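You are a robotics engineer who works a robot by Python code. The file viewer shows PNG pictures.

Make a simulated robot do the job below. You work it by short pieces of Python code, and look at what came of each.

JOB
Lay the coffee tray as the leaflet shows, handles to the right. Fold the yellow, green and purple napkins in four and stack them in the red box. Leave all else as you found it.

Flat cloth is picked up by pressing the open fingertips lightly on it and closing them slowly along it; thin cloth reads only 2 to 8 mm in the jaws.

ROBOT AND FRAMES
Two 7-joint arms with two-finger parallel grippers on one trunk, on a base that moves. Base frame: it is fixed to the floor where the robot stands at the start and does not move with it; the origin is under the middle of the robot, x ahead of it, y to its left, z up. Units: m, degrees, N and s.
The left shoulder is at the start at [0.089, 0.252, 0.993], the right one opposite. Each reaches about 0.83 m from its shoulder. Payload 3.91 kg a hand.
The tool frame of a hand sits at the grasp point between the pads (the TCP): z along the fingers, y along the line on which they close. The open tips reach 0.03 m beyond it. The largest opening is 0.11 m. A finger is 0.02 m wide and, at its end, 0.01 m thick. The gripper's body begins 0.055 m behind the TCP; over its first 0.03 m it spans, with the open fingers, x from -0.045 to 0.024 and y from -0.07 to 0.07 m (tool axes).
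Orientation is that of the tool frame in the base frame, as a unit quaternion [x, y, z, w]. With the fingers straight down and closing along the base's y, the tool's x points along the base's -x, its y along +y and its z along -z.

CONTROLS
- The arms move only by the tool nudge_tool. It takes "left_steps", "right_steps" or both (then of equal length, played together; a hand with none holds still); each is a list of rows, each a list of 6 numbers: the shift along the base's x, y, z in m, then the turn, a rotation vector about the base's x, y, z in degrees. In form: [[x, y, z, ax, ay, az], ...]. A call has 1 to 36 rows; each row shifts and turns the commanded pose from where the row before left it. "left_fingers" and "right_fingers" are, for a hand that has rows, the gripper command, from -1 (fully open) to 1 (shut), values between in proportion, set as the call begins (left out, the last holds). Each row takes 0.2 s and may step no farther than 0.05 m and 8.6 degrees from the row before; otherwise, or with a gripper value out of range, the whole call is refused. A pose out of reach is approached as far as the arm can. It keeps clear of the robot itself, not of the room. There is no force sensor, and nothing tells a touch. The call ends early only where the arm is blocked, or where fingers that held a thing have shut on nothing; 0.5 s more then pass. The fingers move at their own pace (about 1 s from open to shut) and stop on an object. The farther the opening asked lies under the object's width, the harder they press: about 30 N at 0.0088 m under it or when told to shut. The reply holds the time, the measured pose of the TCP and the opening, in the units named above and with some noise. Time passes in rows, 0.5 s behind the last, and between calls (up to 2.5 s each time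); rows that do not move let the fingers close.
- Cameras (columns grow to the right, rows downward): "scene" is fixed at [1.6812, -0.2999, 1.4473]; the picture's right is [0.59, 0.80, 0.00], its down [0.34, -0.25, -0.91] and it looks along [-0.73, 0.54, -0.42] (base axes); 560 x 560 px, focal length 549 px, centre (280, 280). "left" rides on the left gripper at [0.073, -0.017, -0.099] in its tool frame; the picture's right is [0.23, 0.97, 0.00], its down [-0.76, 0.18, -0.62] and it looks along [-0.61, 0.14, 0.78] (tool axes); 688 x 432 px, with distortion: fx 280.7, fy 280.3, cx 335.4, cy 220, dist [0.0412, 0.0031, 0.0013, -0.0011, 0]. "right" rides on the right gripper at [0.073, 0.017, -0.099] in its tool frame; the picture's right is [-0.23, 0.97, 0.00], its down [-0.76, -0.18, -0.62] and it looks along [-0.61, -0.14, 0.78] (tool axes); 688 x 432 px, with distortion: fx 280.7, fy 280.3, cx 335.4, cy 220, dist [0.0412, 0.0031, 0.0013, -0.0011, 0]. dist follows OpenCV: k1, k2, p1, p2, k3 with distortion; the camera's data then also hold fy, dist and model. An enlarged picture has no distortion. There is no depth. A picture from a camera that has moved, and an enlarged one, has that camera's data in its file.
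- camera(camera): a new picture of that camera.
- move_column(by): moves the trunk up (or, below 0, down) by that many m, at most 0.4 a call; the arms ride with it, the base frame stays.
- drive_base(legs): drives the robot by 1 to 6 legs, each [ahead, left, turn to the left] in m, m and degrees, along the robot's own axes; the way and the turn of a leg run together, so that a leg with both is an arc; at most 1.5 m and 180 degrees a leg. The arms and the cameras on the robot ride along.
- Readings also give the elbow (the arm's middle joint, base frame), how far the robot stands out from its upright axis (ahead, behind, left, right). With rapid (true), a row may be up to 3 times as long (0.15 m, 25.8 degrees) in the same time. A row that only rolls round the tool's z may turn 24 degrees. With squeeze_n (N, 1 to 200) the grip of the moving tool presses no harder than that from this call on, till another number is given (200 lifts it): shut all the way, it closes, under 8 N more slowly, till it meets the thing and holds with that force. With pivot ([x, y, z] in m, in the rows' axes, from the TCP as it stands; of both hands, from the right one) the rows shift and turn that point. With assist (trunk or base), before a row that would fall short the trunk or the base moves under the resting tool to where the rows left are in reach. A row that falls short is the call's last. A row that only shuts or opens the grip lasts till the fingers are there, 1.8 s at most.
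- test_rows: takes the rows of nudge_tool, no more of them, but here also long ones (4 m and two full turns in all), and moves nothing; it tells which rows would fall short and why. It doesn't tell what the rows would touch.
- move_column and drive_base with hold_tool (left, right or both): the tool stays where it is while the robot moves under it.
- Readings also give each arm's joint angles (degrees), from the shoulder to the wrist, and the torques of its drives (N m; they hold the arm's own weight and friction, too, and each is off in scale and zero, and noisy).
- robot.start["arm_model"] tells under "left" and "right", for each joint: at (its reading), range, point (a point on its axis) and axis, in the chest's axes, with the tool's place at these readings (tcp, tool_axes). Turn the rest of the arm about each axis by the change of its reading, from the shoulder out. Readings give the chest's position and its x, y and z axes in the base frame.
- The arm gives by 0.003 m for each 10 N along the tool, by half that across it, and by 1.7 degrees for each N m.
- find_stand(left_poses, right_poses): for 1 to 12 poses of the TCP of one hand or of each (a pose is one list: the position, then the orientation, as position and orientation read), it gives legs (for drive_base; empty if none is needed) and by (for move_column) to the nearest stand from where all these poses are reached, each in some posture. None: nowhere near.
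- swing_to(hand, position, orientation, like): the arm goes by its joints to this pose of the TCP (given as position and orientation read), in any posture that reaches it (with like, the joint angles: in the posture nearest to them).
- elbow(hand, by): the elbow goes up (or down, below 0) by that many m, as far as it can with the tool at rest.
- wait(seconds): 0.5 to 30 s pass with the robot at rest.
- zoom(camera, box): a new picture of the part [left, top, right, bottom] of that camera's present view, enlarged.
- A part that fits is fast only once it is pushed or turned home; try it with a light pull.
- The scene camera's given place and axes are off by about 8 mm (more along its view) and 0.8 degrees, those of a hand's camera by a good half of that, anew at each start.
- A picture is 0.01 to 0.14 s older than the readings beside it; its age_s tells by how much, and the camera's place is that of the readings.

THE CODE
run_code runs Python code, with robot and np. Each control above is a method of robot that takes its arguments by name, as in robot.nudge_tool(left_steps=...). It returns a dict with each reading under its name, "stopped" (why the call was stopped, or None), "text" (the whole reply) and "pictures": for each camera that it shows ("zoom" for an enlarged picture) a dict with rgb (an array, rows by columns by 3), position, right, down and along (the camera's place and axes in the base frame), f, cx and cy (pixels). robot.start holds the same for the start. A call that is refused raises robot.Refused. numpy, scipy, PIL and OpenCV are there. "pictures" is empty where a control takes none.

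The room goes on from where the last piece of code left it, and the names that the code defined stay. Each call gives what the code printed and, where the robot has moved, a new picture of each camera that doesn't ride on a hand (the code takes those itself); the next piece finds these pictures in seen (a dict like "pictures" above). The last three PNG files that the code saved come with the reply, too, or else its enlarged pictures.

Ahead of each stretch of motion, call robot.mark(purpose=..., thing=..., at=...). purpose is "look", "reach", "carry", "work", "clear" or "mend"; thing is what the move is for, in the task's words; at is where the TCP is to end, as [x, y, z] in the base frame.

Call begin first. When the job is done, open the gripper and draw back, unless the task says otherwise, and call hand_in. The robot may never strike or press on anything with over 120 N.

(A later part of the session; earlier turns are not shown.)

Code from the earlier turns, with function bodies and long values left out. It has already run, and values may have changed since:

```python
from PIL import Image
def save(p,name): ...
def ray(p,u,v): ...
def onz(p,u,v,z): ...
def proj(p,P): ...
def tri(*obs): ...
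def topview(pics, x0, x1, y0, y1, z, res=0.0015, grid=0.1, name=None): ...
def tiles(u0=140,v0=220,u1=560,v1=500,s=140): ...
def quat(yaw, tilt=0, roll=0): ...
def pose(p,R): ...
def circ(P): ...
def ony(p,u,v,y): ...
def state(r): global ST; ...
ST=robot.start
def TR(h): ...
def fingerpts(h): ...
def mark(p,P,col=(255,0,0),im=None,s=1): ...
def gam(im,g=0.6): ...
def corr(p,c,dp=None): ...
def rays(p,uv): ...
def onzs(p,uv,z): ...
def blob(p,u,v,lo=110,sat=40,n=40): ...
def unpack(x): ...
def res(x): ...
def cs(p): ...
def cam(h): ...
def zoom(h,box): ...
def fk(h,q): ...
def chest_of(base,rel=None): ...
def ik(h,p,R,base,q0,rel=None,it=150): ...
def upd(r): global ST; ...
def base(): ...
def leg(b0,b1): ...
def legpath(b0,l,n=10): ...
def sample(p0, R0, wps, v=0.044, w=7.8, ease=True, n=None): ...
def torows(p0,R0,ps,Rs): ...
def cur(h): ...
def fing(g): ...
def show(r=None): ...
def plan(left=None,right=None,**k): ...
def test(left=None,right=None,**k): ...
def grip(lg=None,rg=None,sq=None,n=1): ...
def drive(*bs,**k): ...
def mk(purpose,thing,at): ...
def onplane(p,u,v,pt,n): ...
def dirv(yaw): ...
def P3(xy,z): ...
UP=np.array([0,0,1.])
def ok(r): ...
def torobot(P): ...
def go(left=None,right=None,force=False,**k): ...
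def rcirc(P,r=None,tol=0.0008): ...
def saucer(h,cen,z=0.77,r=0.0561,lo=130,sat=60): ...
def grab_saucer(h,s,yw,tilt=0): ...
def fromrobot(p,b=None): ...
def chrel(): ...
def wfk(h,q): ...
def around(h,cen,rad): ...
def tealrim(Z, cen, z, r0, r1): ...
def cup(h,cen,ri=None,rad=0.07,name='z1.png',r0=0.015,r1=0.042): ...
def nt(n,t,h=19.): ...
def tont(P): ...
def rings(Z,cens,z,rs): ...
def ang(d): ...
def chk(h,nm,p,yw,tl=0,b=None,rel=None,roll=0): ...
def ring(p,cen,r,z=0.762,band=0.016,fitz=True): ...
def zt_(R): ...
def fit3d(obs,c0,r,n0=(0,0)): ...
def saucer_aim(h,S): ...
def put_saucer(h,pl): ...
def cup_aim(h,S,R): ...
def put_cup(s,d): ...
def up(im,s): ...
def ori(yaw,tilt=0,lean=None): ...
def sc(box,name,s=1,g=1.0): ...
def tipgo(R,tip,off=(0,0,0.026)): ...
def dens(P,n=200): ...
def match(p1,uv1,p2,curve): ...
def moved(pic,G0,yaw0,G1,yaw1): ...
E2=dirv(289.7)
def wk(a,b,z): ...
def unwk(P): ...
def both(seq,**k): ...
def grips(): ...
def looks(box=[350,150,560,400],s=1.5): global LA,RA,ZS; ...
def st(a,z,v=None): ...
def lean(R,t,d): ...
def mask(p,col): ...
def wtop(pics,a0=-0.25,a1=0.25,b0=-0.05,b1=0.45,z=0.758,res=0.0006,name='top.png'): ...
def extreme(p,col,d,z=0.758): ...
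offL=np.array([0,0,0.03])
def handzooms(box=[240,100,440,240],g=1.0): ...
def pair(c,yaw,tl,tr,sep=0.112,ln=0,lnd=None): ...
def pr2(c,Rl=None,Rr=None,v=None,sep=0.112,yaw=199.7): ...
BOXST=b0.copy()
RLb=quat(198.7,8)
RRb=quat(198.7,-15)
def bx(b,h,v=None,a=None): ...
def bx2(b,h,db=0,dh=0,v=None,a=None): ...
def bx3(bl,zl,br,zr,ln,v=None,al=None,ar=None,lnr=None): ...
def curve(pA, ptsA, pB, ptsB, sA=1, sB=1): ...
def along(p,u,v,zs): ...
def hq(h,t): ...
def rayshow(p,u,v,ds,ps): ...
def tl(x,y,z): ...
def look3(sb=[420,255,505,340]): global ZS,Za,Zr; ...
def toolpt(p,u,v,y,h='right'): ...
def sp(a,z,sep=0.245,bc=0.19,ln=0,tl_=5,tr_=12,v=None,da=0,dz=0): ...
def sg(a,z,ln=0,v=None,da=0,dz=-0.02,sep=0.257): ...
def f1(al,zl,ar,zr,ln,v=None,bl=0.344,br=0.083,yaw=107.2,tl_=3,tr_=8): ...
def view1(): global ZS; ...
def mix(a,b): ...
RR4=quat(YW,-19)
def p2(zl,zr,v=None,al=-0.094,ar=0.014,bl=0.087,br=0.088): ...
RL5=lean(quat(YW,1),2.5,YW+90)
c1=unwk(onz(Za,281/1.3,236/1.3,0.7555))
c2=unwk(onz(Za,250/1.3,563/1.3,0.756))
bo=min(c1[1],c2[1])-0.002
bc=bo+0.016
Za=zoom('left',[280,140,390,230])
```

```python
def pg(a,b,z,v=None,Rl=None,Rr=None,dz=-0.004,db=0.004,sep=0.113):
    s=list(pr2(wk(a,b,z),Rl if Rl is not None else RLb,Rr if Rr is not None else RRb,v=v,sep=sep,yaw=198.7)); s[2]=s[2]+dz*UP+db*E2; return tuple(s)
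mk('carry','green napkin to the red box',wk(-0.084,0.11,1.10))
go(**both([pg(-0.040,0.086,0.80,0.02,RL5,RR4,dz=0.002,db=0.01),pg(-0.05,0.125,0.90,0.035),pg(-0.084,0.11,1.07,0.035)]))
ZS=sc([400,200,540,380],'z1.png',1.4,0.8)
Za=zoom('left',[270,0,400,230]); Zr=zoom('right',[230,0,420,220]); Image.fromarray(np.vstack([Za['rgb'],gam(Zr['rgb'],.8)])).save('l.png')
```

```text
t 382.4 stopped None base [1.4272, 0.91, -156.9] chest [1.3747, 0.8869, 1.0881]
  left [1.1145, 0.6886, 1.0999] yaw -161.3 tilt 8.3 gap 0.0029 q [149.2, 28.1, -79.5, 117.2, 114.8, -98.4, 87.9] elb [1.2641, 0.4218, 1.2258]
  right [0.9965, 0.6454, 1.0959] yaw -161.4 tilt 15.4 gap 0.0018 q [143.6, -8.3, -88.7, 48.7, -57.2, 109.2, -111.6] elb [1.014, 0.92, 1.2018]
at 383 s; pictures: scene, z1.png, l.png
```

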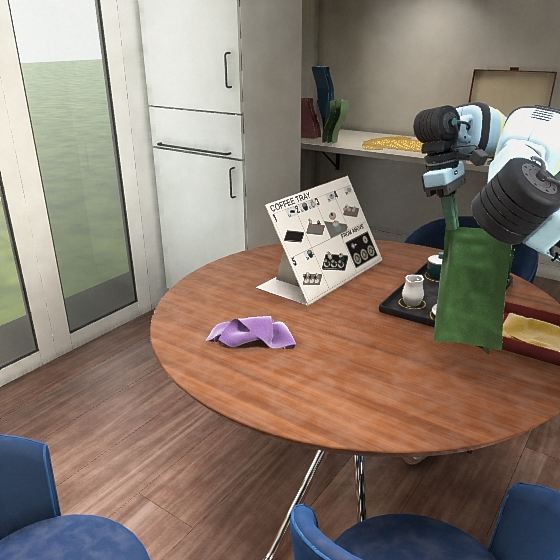

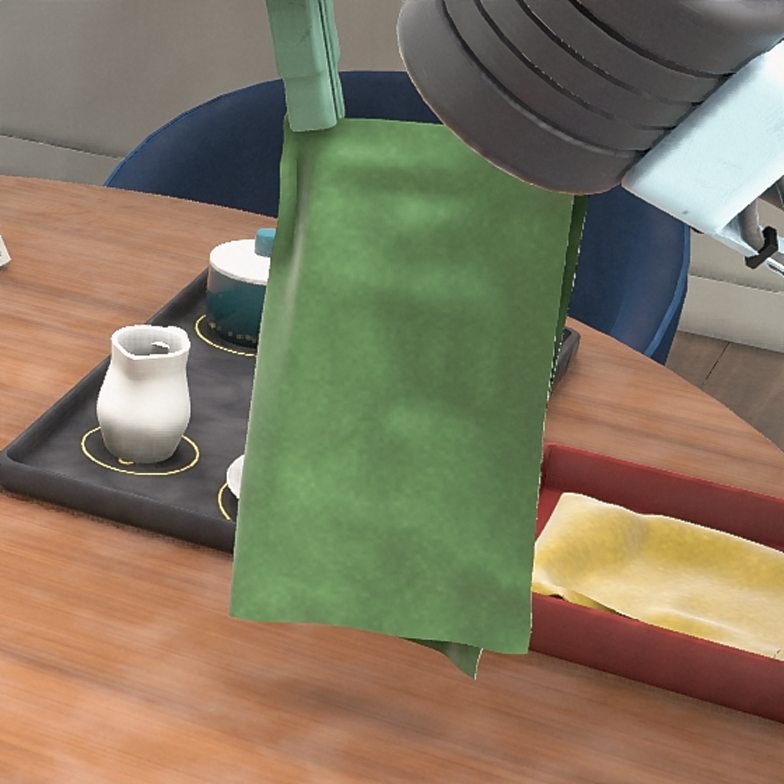

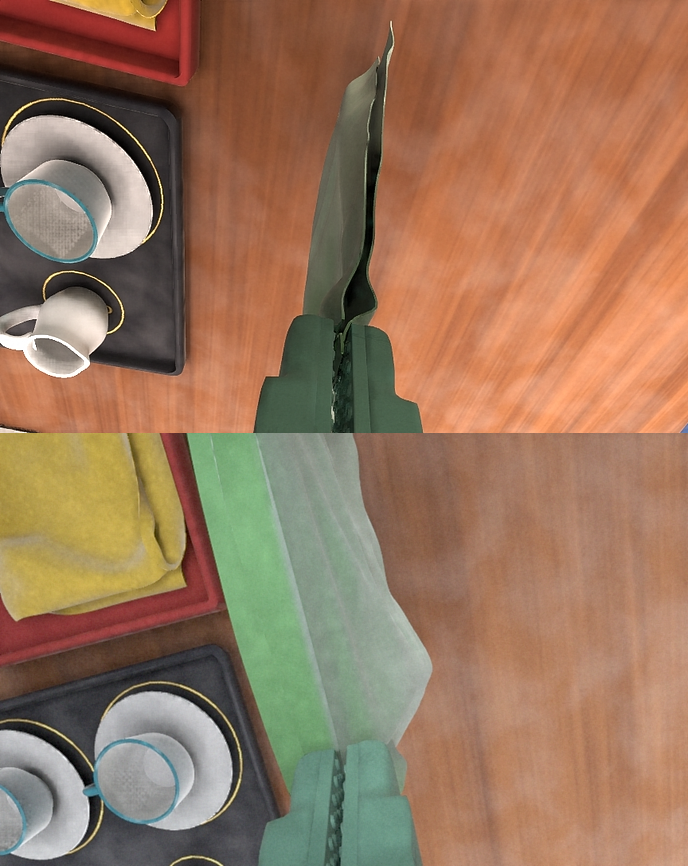

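```python
mk('carry','green napkin to the red box',wk(-0.204,0.038,1.10))
drive(BOXST)
print([unwk(g) for g in grips()])
Zr=zoom('right',[140,0,340,190]); Zl=zoom('left',[130,0,370,150])
wtop([Zr],a0=-0.33,a1=-0.07,b0=-0.22,b1=0.08,z=0.79,res=0.0004,name='a.png')
wtop([Zl],a0=-0.33,a1=-0.07,b0=-0.22,b1=0.08,z=0.766,res=0.0004,name='b.png')
Image.fromarray(np.vstack([Zl['rgb'],gam(Zr['rgb'],.8)])).save('l.png')
```

```text
t 385.0 stopped None base [1.5198, 1.0164, -156.3] chest [1.4681, 0.9957, 1.0882]
  left [1.2084, 0.7966, 1.1] yaw -161.1 tilt 8.1 gap 0.0029 q [149.2, 28.1, -79.5, 117.1, 114.8, -98.4, 88.0] elb [1.36, 0.531, 1.2262]
  right [1.0909, 0.7525, 1.0952] yaw -161.2 tilt 15.1 gap 0.0018 q [143.5, -8.0, -88.5, 49.5, -57.4, 108.7, -111.4] elb [1.106, 1.0301, 1.202]
stands out [0.61, 0.31, 0.45, 0.31]
[array([-0.2658,  0.0419,  1.0703]), array([-0.1524,  0.044 ,  1.0662])]
at 385 s; pictures: scene, a.png, b.png, l.png
```

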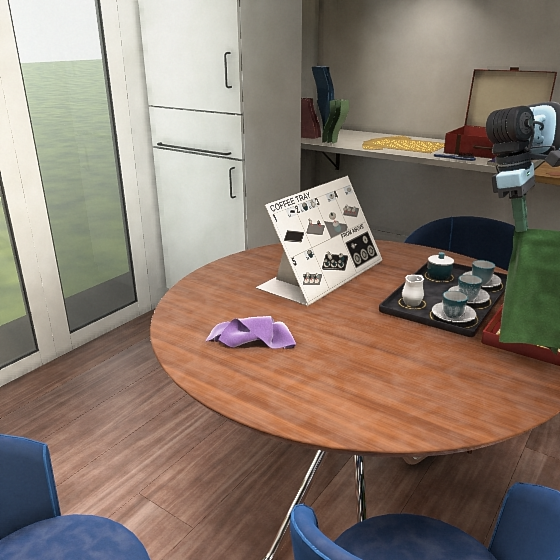

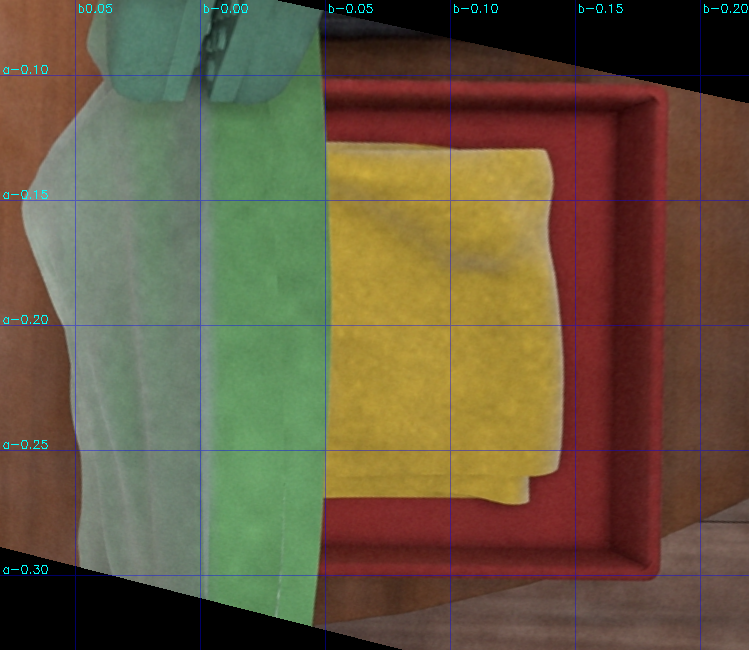

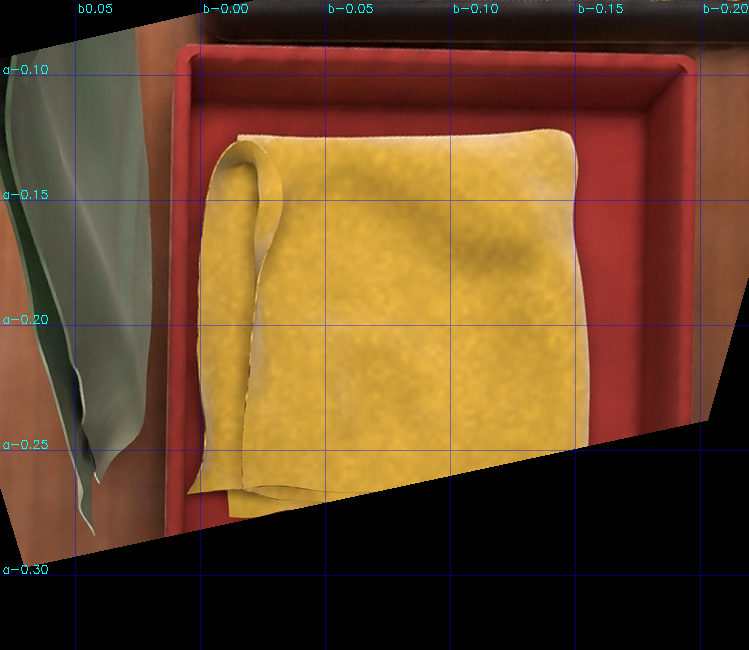

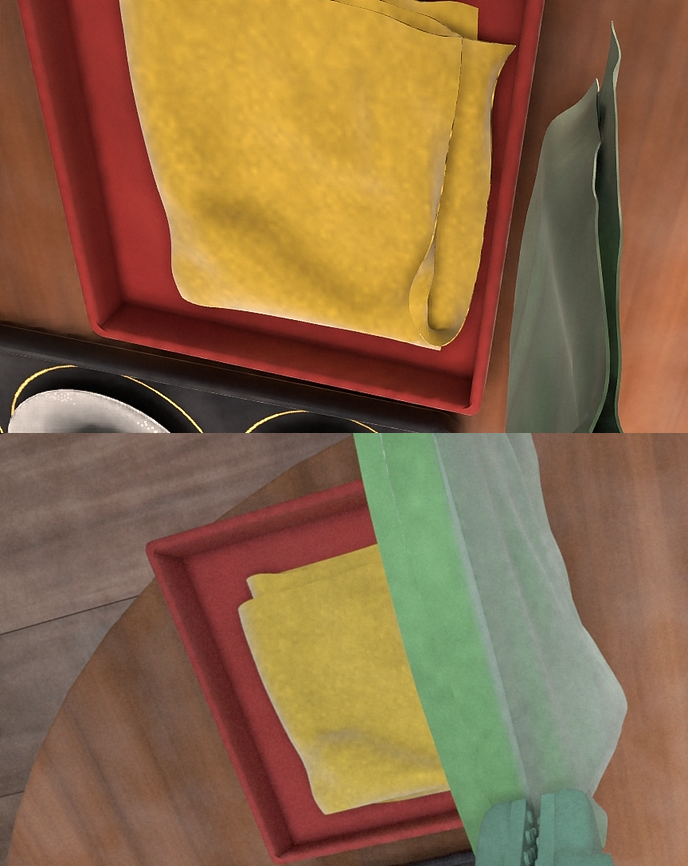

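```python
AC=-0.204
def gb(b,z,v=None,dz=-0.002,db=0.003): return pg(AC+0.017*(b+0.087),b,z,v,dz=dz,db=db)
mk('work','fold the green napkin into the red box',wk(AC,-0.16,0.90))
go(**both([gb(0.018,1.075,0.015),gb(-0.005,1.068,0.012),gb(-0.014,1.035,0.012),gb(-0.038,0.997,0.016),gb(-0.095,0.94,0.02),gb(-0.163,0.872,0.02)]))
Zl=zoom('left',[280,10,610,280]); Zr=zoom('right',[260,0,620,210])
wtop([Zl],a0=-0.33,a1=-0.07,b0=-0.22,b1=0.05,z=0.770,res=0.0004,name='b.png')
Image.fromarray(np.vstack([Zl['rgb'],gam(Zr['rgb'],.8)])).save('l.png')
ZS=sc([460,260,560,360],'z1.png',1.2)
```

```text
t 389.7 stopped None base [1.5199, 1.0166, -156.3] chest [1.4685, 0.9961, 1.0875]
  left [1.1361, 0.988, 0.9011] yaw -161.1 tilt 8.2 gap 0.0029 q [133.6, -8.2, -97.5, 99.7, 92.5, -80.8, 102.7] elb [1.231, 0.701, 1.142]
  right [1.019, 0.9447, 0.8992] yaw -161.1 tilt 15.0 gap 0.0018 q [130.5, 30.6, -101.6, 94.8, -68.7, 88.2, -113.4] elb [1.0201, 1.2321, 1.119]
at 390 s; pictures: scene, b.png, l.png, z1.png
```

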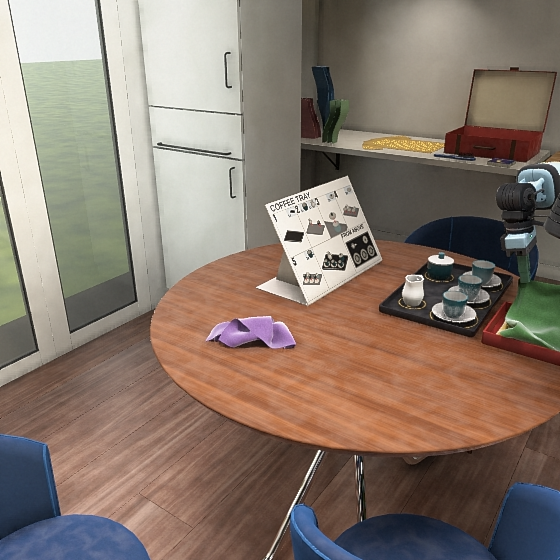

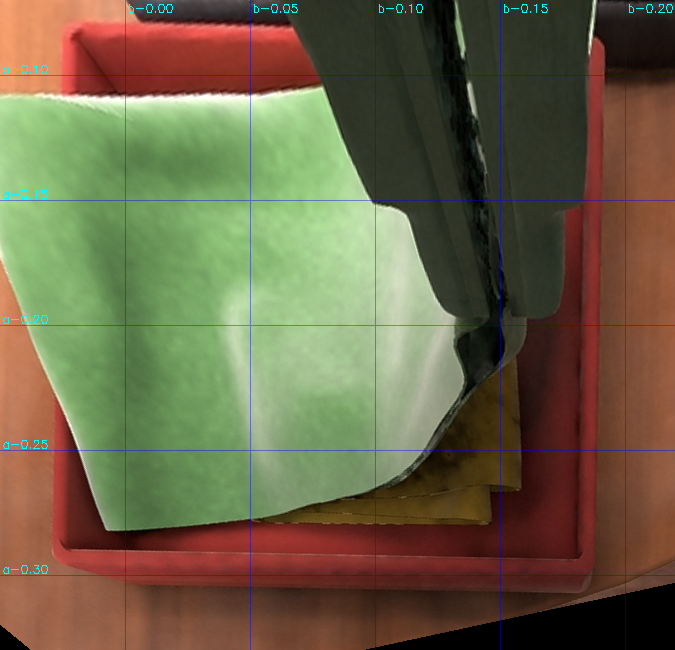

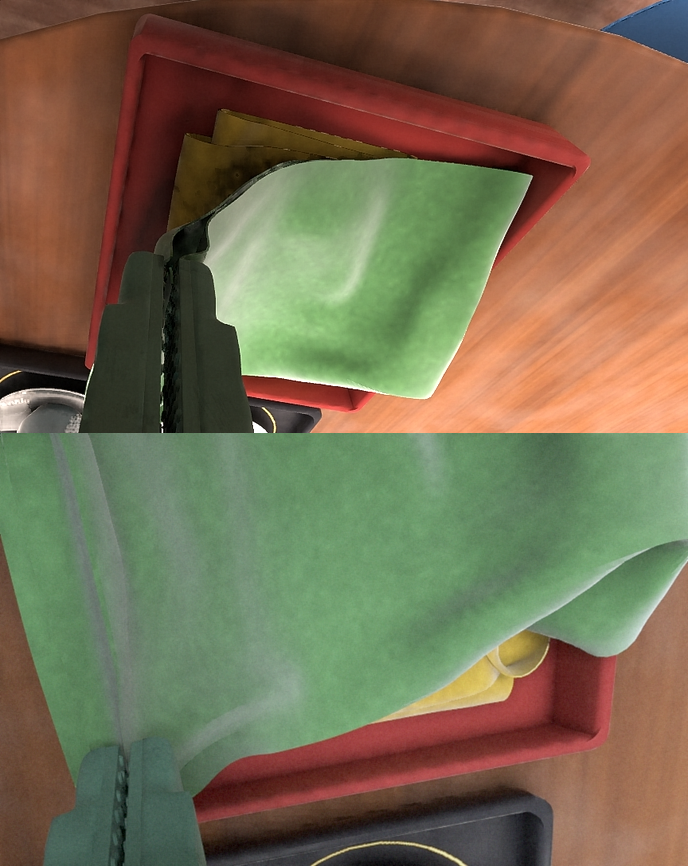

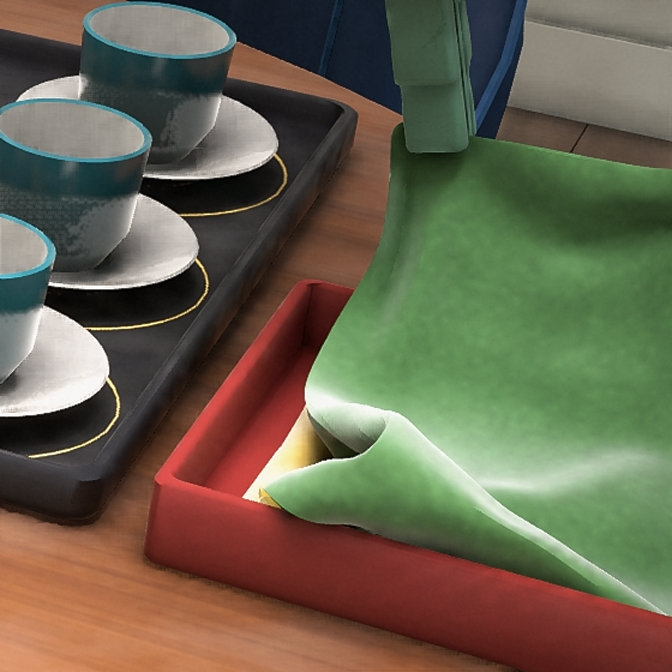

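```python
mk('mend','green napkin, caught on the box rim',wk(AC,-0.03,1.10))
go(**both([gb(-0.10,0.945,0.025),gb(-0.05,1.01,0.022),gb(-0.032,1.05,0.014),gb(-0.030,1.075,0.01)]))
ZS=sc([470,250,560,360],'z1.png',1.2,0.8)
Zl=zoom('left',[210,0,450,190]); Zr=zoom('right',[170,0,430,220]); Image.fromarray(np.vstack([Zl['rgb'],gam(Zr['rgb'],.8)])).save('l.png')
```

```text
t 393.3 stopped None base [1.5199, 1.0166, -156.3] chest [1.4685, 0.9957, 1.088]
  left [1.1789, 0.8614, 1.1044] yaw -161.1 tilt 8.1 gap 0.0029 q [149.4, 15.5, -79.7, 108.0, 113.3, -97.7, 91.2] elb [1.315, 0.5879, 1.2379]
  right [1.0617, 0.8184, 1.1025] yaw -161.2 tilt 15.0 gap 0.0018 q [145.2, 5.1, -90.4, 63.8, -54.7, 107.4, -110.7] elb [1.0719, 1.0969, 1.213]
at 394 s; pictures: scene, z1.png, l.png
```

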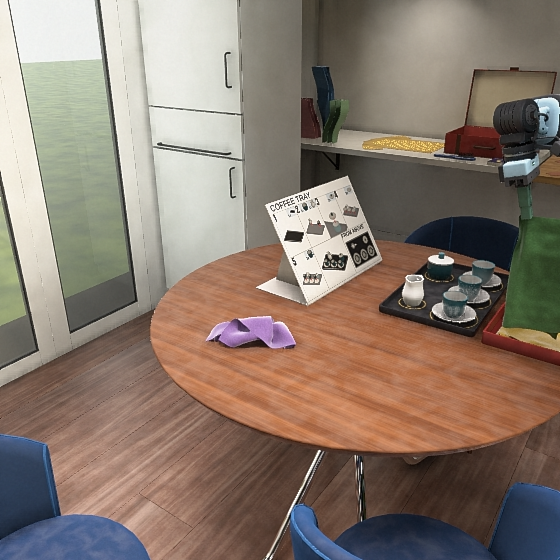

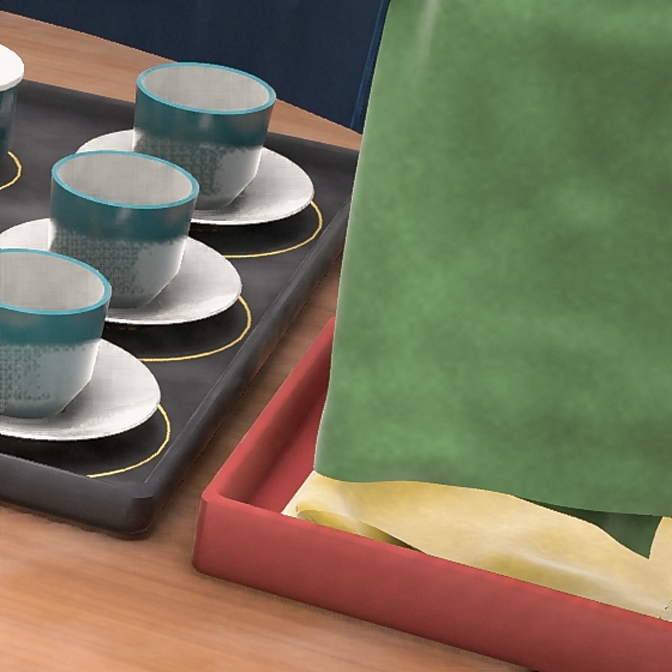

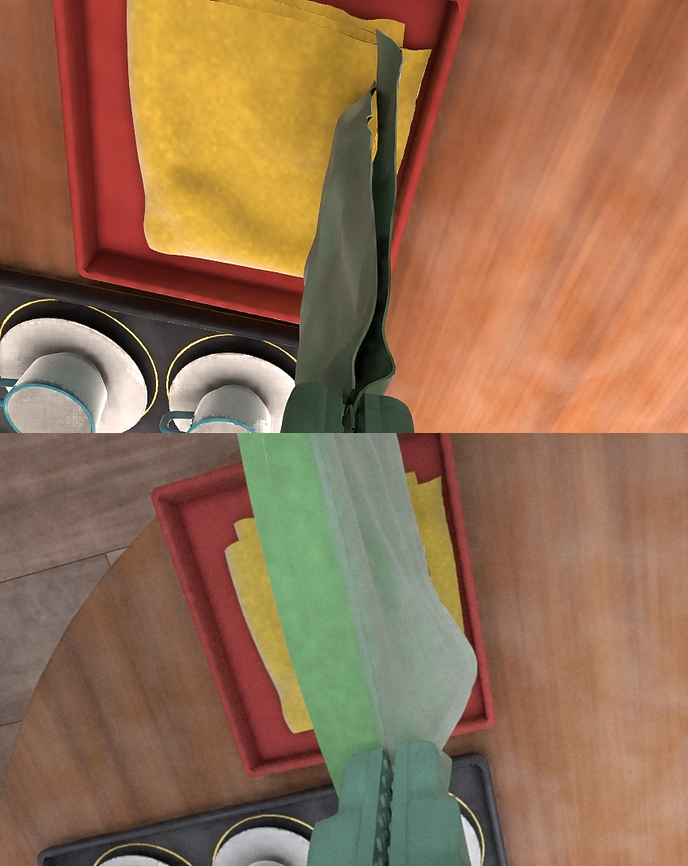

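```python
gl,gr=grips(); RRc=TR('right')[1]
Z3=sc([490,180,560,250],'z2.png',1.0,0.8)
print('tip',proj(Z3,[gr+RRc.apply([x,0.011,0]) for x in(0.01,-0.01)]))
Zl=zoom('left',[210,0,450,190]); ZS=sc([470,250,560,360],'z1.png',1.2,0.8); Image.fromarray(Zl['rgb']).save('l.png')
for b in (-0.02,-0.03,-0.04):
    print(b,[unwk(onplane(ZS,u/1.2+6,v/1.2+5,wk(0,b,0),E2)) for u,v in [(315,470),(650,555),(500,497)]])
for z in (0.80,0.82): print(z,[unwk(onz(Zl,u,v,z)) for u,v in [(376,28),(402,50),(374,88),(340,115)]])
```

```text
tip [[354.322  314.0612]
 [275.7352 319.7602]]
-0.02 [array([-0.1338, -0.02  ,  0.7985]), array([-0.2546, -0.02  ,  0.7998]), array([-0.2005, -0.02  ,  0.8075])]
-0.03 [array([-0.1321, -0.03  ,  0.7932]), array([-0.2539, -0.03  ,  0.7946]), array([-0.1994, -0.03  ,  0.8024])]
-0.04 [array([-0.1305, -0.04  ,  0.788 ]), array([-0.2532, -0.04  ,  0.7894]), array([-0.1983, -0.04  ,  0.7972])]
0.8 [array([-0.2781, -0.0286,  0.8   ]), array([-0.2721, -0.0141,  0.8   ]), array([-0.2534, -0.0239,  0.8   ]), array([-0.2376, -0.0384,  0.8   ])]
0.82 [array([-0.2818, -0.0294,  0.82  ]), array([-0.2762, -0.0157,  0.82  ]), array([-0.2584, -0.0249,  0.82  ]), array([-0.2434, -0.0387,  0.82  ])]
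at 394 s; pictures: z2.png, z1.png, l.png
```

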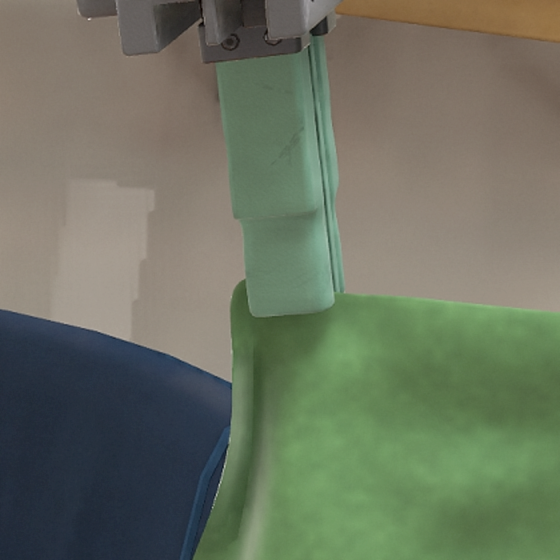

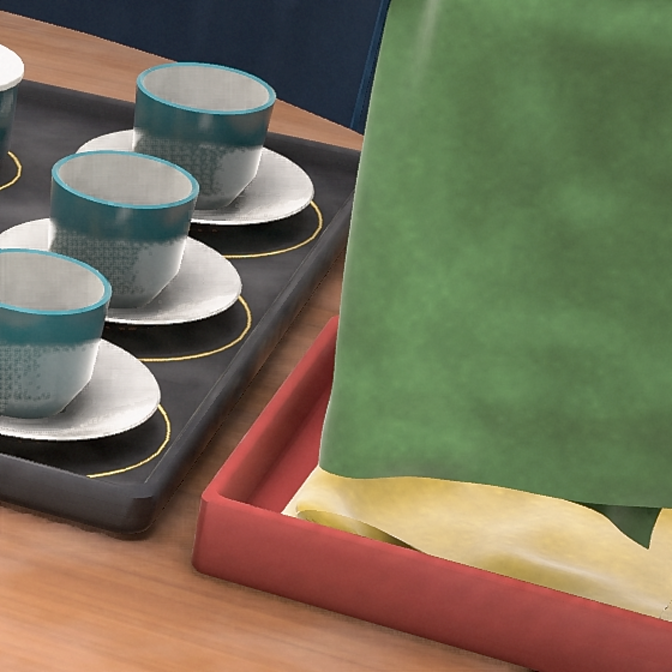

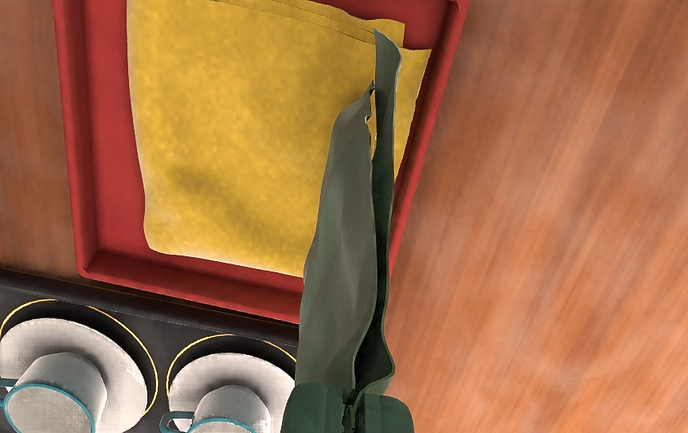

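```python
mk('work','fold the green napkin into the red box',wk(AC,-0.165,0.91))
go(**both([gb(-0.021,1.062,0.007),gb(-0.026,1.047,0.008),gb(-0.052,1.032,0.012),gb(-0.082,1.0,0.016),gb(-0.125,0.945,0.02),gb(-0.168,0.885,0.02)]))
Zl=zoom('left',[280,10,610,280]); Zr=zoom('right',[260,0,620,210])
wtop([Zl],a0=-0.33,a1=-0.07,b0=-0.22,b1=0.05,z=0.772,res=0.0004,name='b.png')
Image.fromarray(np.vstack([Zl['rgb'],gam(Zr['rgb'],.8)])).save('l.png')
ZS=sc([460,260,560,360],'z1.png',1.2)
```

```text
t 397.7 stopped None base [1.5199, 1.0165, -156.3] chest [1.4684, 0.9957, 1.088]
  left [1.135, 0.992, 0.9143] yaw -161.1 tilt 8.2 gap 0.0029 q [135.4, -8.8, -96.8, 98.6, 94.5, -81.0, 102.1] elb [1.2329, 0.7059, 1.153]
  right [1.0172, 0.9492, 0.9117] yaw -161.1 tilt 15.0 gap 0.0018 q [130.6, 31.5, -99.8, 95.0, -68.6, 90.2, -113.3] elb [1.0211, 1.237, 1.1212]
at 398 s; pictures: scene, b.png, l.png, z1.png
```

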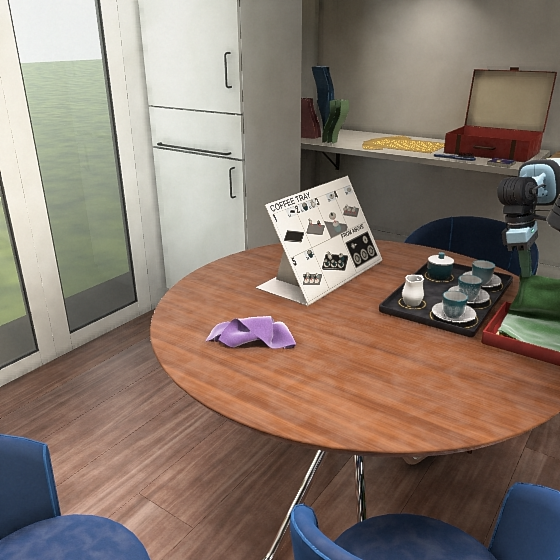

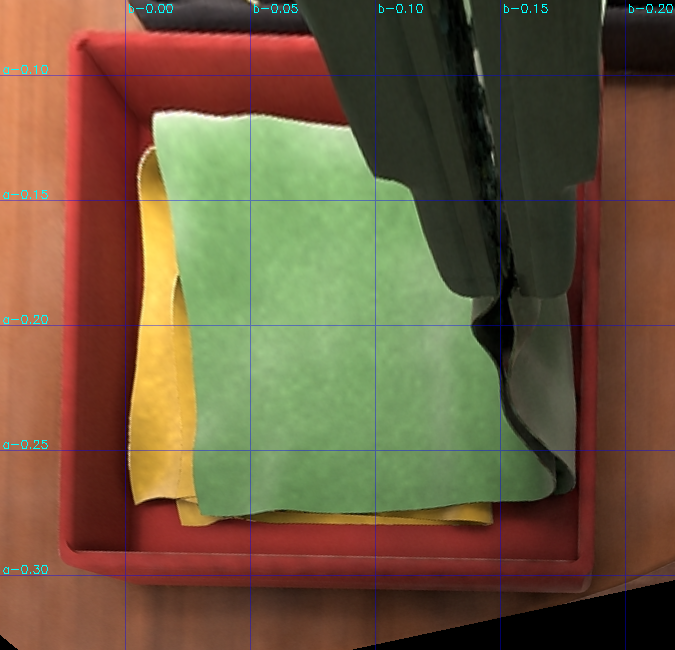

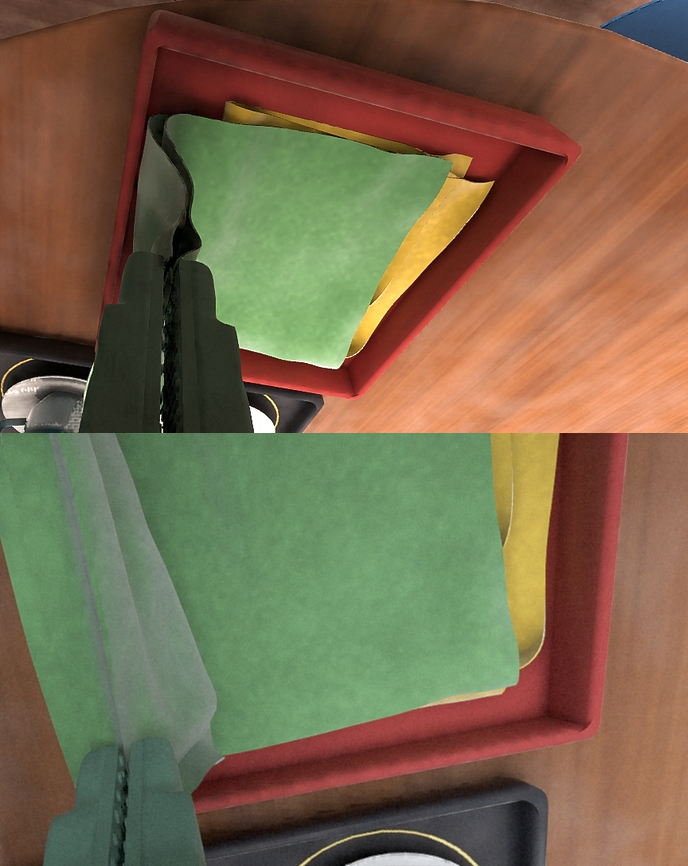

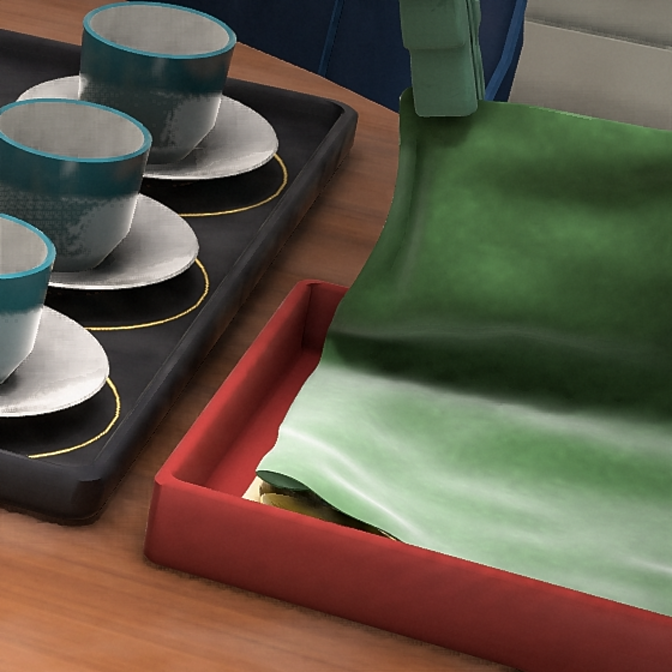

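```python
Zl=zoom('left',[440,90,560,190]); Image.fromarray(up(Zl['rgb'],1.3)).save('l.png')
ZS=sc([495,305,560,360],'z1.png',1.4,0.7)
LA=cam('left');RA=cam('right')
Zr=zoom('right',[470,0,600,150]); Image.fromarray(up(gam(Zr['rgb'],.7),1.3)).save('a.png')
```

```text
at 398 s; pictures: l.png, z1.png, a.png
```

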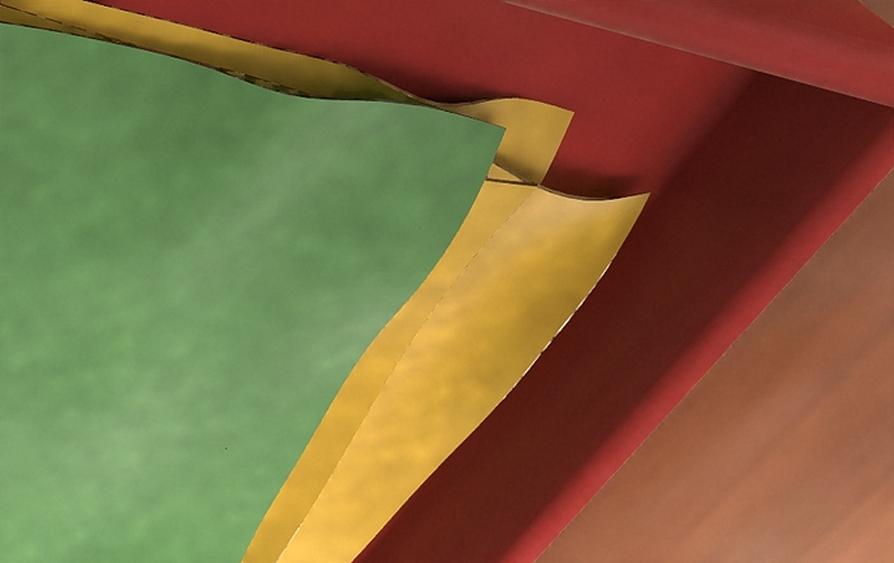

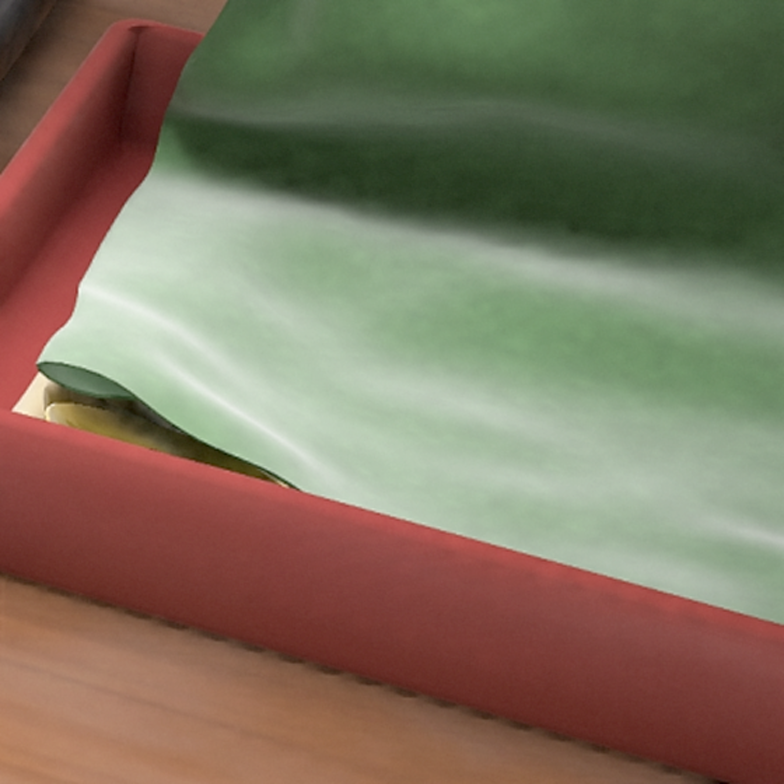

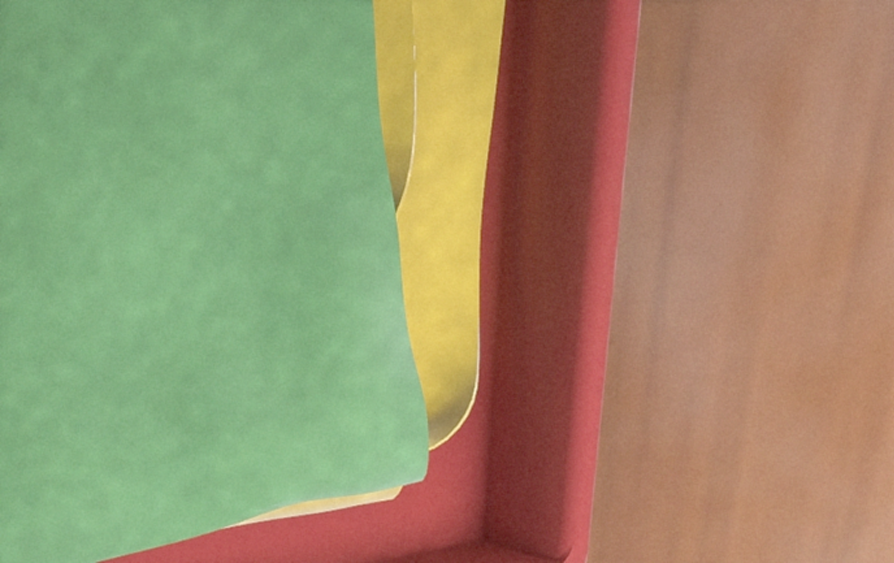

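```python
go(**both([gb(-0.14,0.876,0.015,dz=0.002,db=0.005),gb(-0.108,0.860,0.015,dz=0.003,db=0.006),gb(-0.082,0.835,0.015,dz=0.004,db=0.007),gb(-0.066,0.807,0.012,dz=0.005,db=0.007)]))
def view2(zl=0.774,zr=0.780):
    global Zl,Zr,ZS
    Zl=zoom('left',[100,20,480,300]); Zr=zoom('right',[50,0,480,270])
    wtop([Zr],a0=-0.31,a1=-0.09,b0=-0.20,b1=0.03,z=zr,res=0.00045,name='a.png')
    wtop([Zl],a0=-0.31,a1=-0.09,b0=-0.20,b1=0.03,z=zl,res=0.00045,name='b.png')
    Image.fromarray(np.hstack([np.array(Image.open('a.png')),np.array(Image.open('b.png'))])).save('top.png')
    Image.fromarray(np.vstack([Zl['rgb'],gam(Zr['rgb'],.8)])).save('l.png')
    ZS=sc([470,275,560,365],'z1.png',1.2,0.8)
    print([unwk(g) for g in grips()])
view2()
```

```text
t 400.7 stopped None base [1.5199, 1.0166, -156.3] chest [1.4685, 0.9957, 1.0883]
  left [1.1669, 0.8957, 0.8369] yaw -161.1 tilt 8.1 gap 0.0029 q [129.5, 6.6, -106.6, 115.4, 82.5, -74.4, 105.1] elb [1.254, 0.6159, 1.117]
  right [1.0509, 0.8488, 0.8412] yaw -161.1 tilt 15.0 gap 0.0018 q [123.1, 14.1, -102.0, 82.1, -72.2, 83.5, -109.9] elb [1.0279, 1.1361, 1.0819]
[array([-0.2602, -0.0654,  0.8072]), array([-0.1472, -0.0601,  0.8122])]
at 401 s; pictures: scene, top.png, l.png, z1.png
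```

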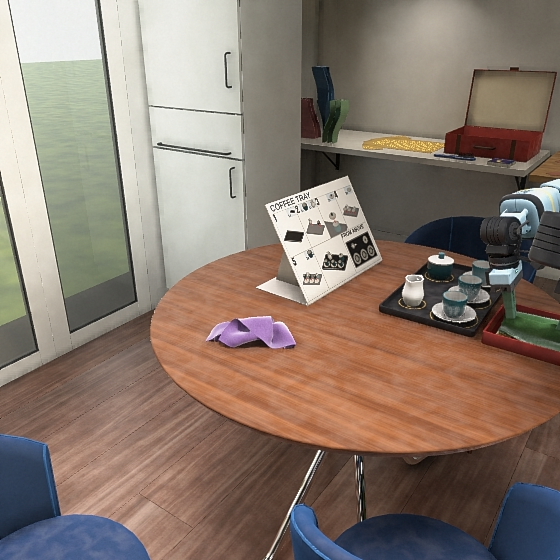

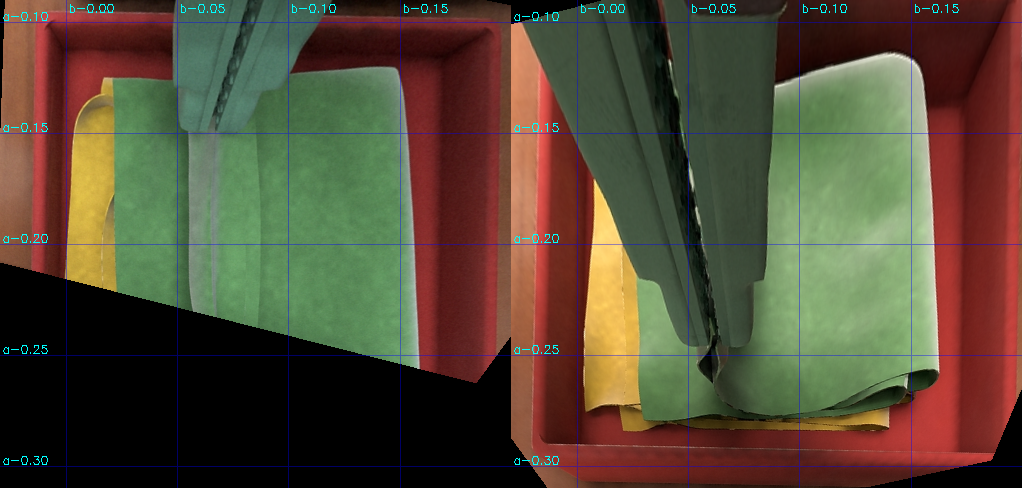

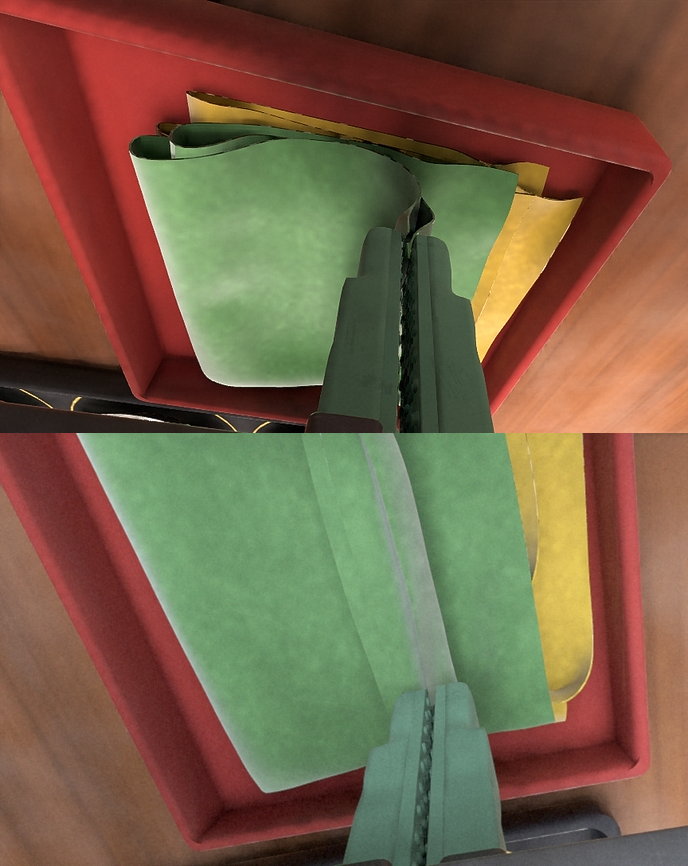

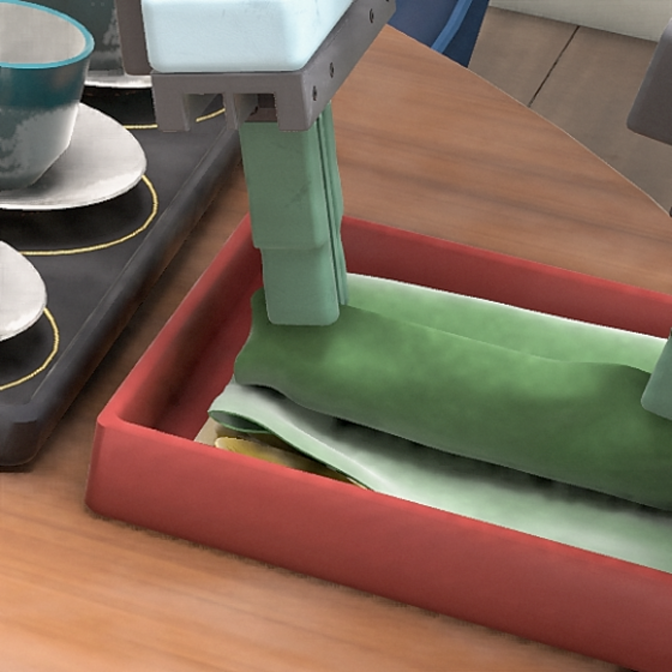

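```python
mk('work','fold the green napkin into the red box',wk(AC,-0.03,0.815))
kk=dict(al=-0.260,ar=-0.147)
go(**both([bx3(-0.054,0.796,-0.049,0.802,22,0.01,lnr=13,**kk),bx3(-0.046,0.788,-0.042,0.794,35,0.008,lnr=20,**kk)]),quiet=True)
view2()
```

```text
[array([-0.2601, -0.0467,  0.7875]), array([-0.1474, -0.042 ,  0.7942])]
at 403 s; pictures: scene, top.png, l.png, z1.png
```

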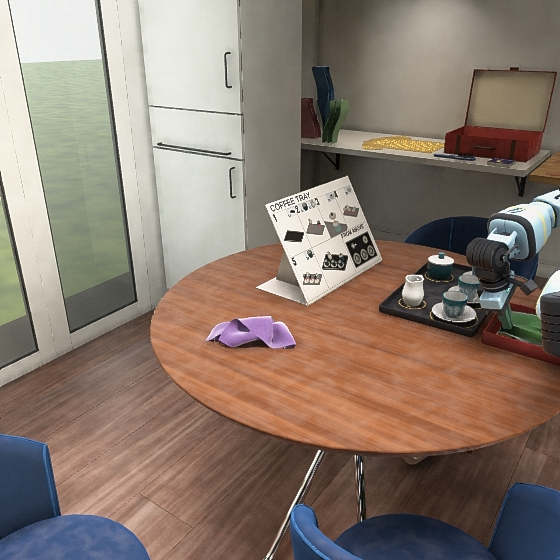

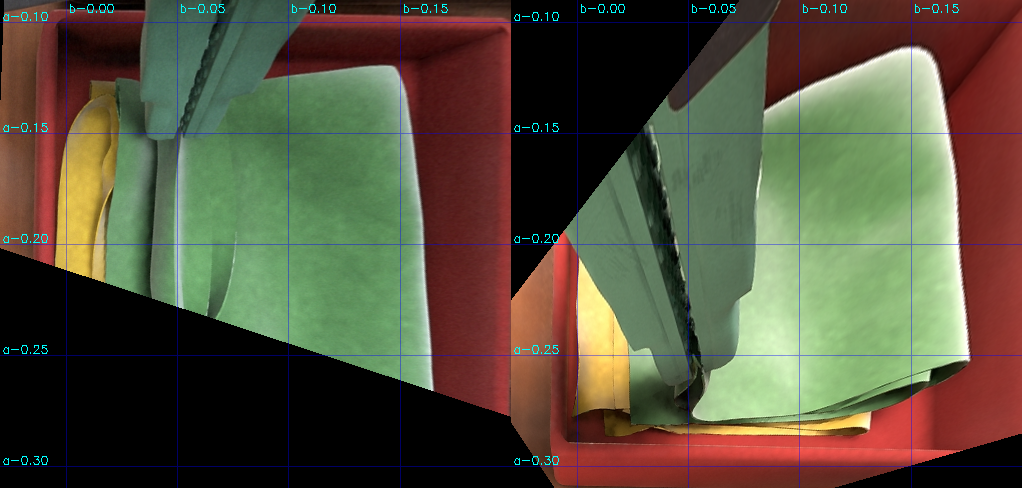

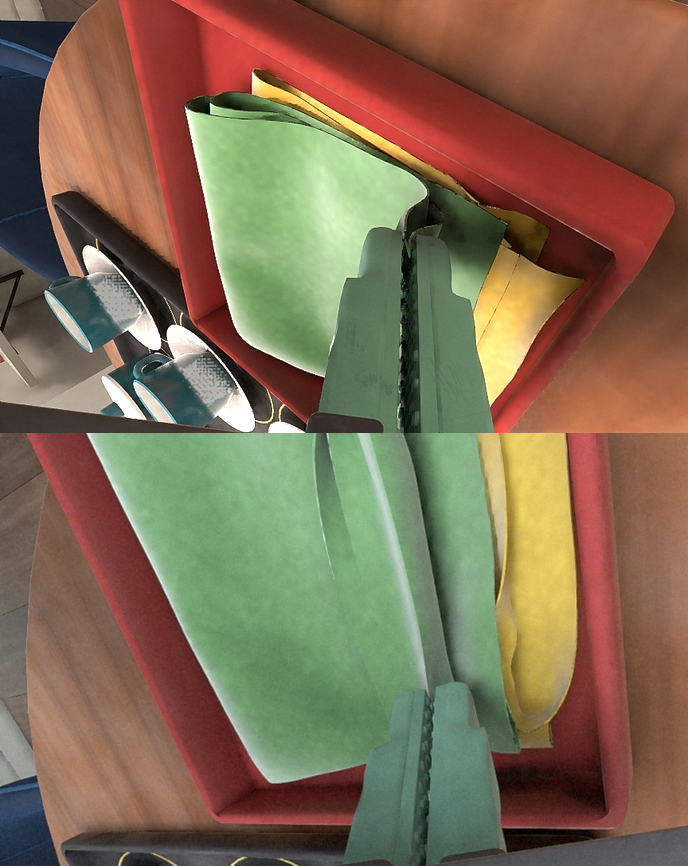

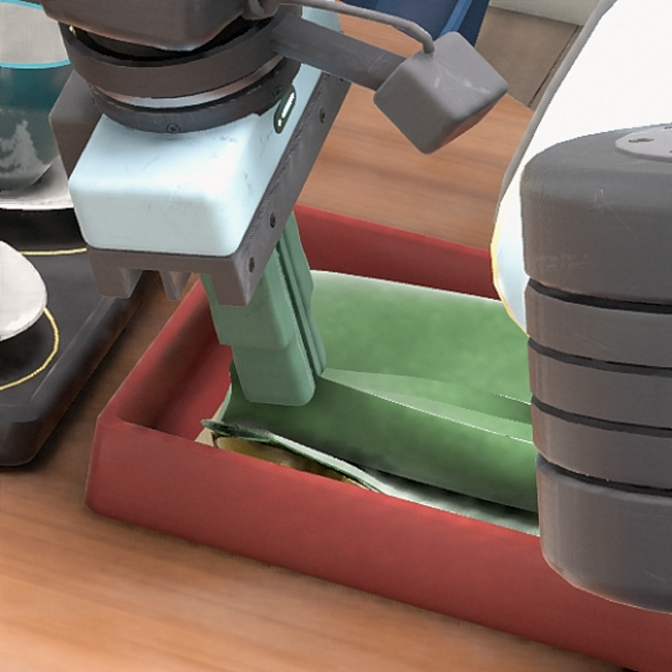

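```python
mk('clear','green napkin',wk(AC,-0.02,0.85))
go(**both([bx3(-0.046,0.792,-0.043,0.797,35,0.002,lnr=20,**kk)]),lg=0.02,rg=0.02,quiet=True)
go(**both([bx3(-0.038,0.805,-0.036,0.811,35,0.006,lnr=20,**kk),bx3(-0.03,0.83,-0.03,0.835,20,0.012,lnr=12,**kk)]),quiet=True)
view2()
```

```text
[array([-0.2609, -0.0302,  0.83  ]), array([-0.1471, -0.0297,  0.8355])]
at 406 s; pictures: scene, top.png, l.png, z1.png
```

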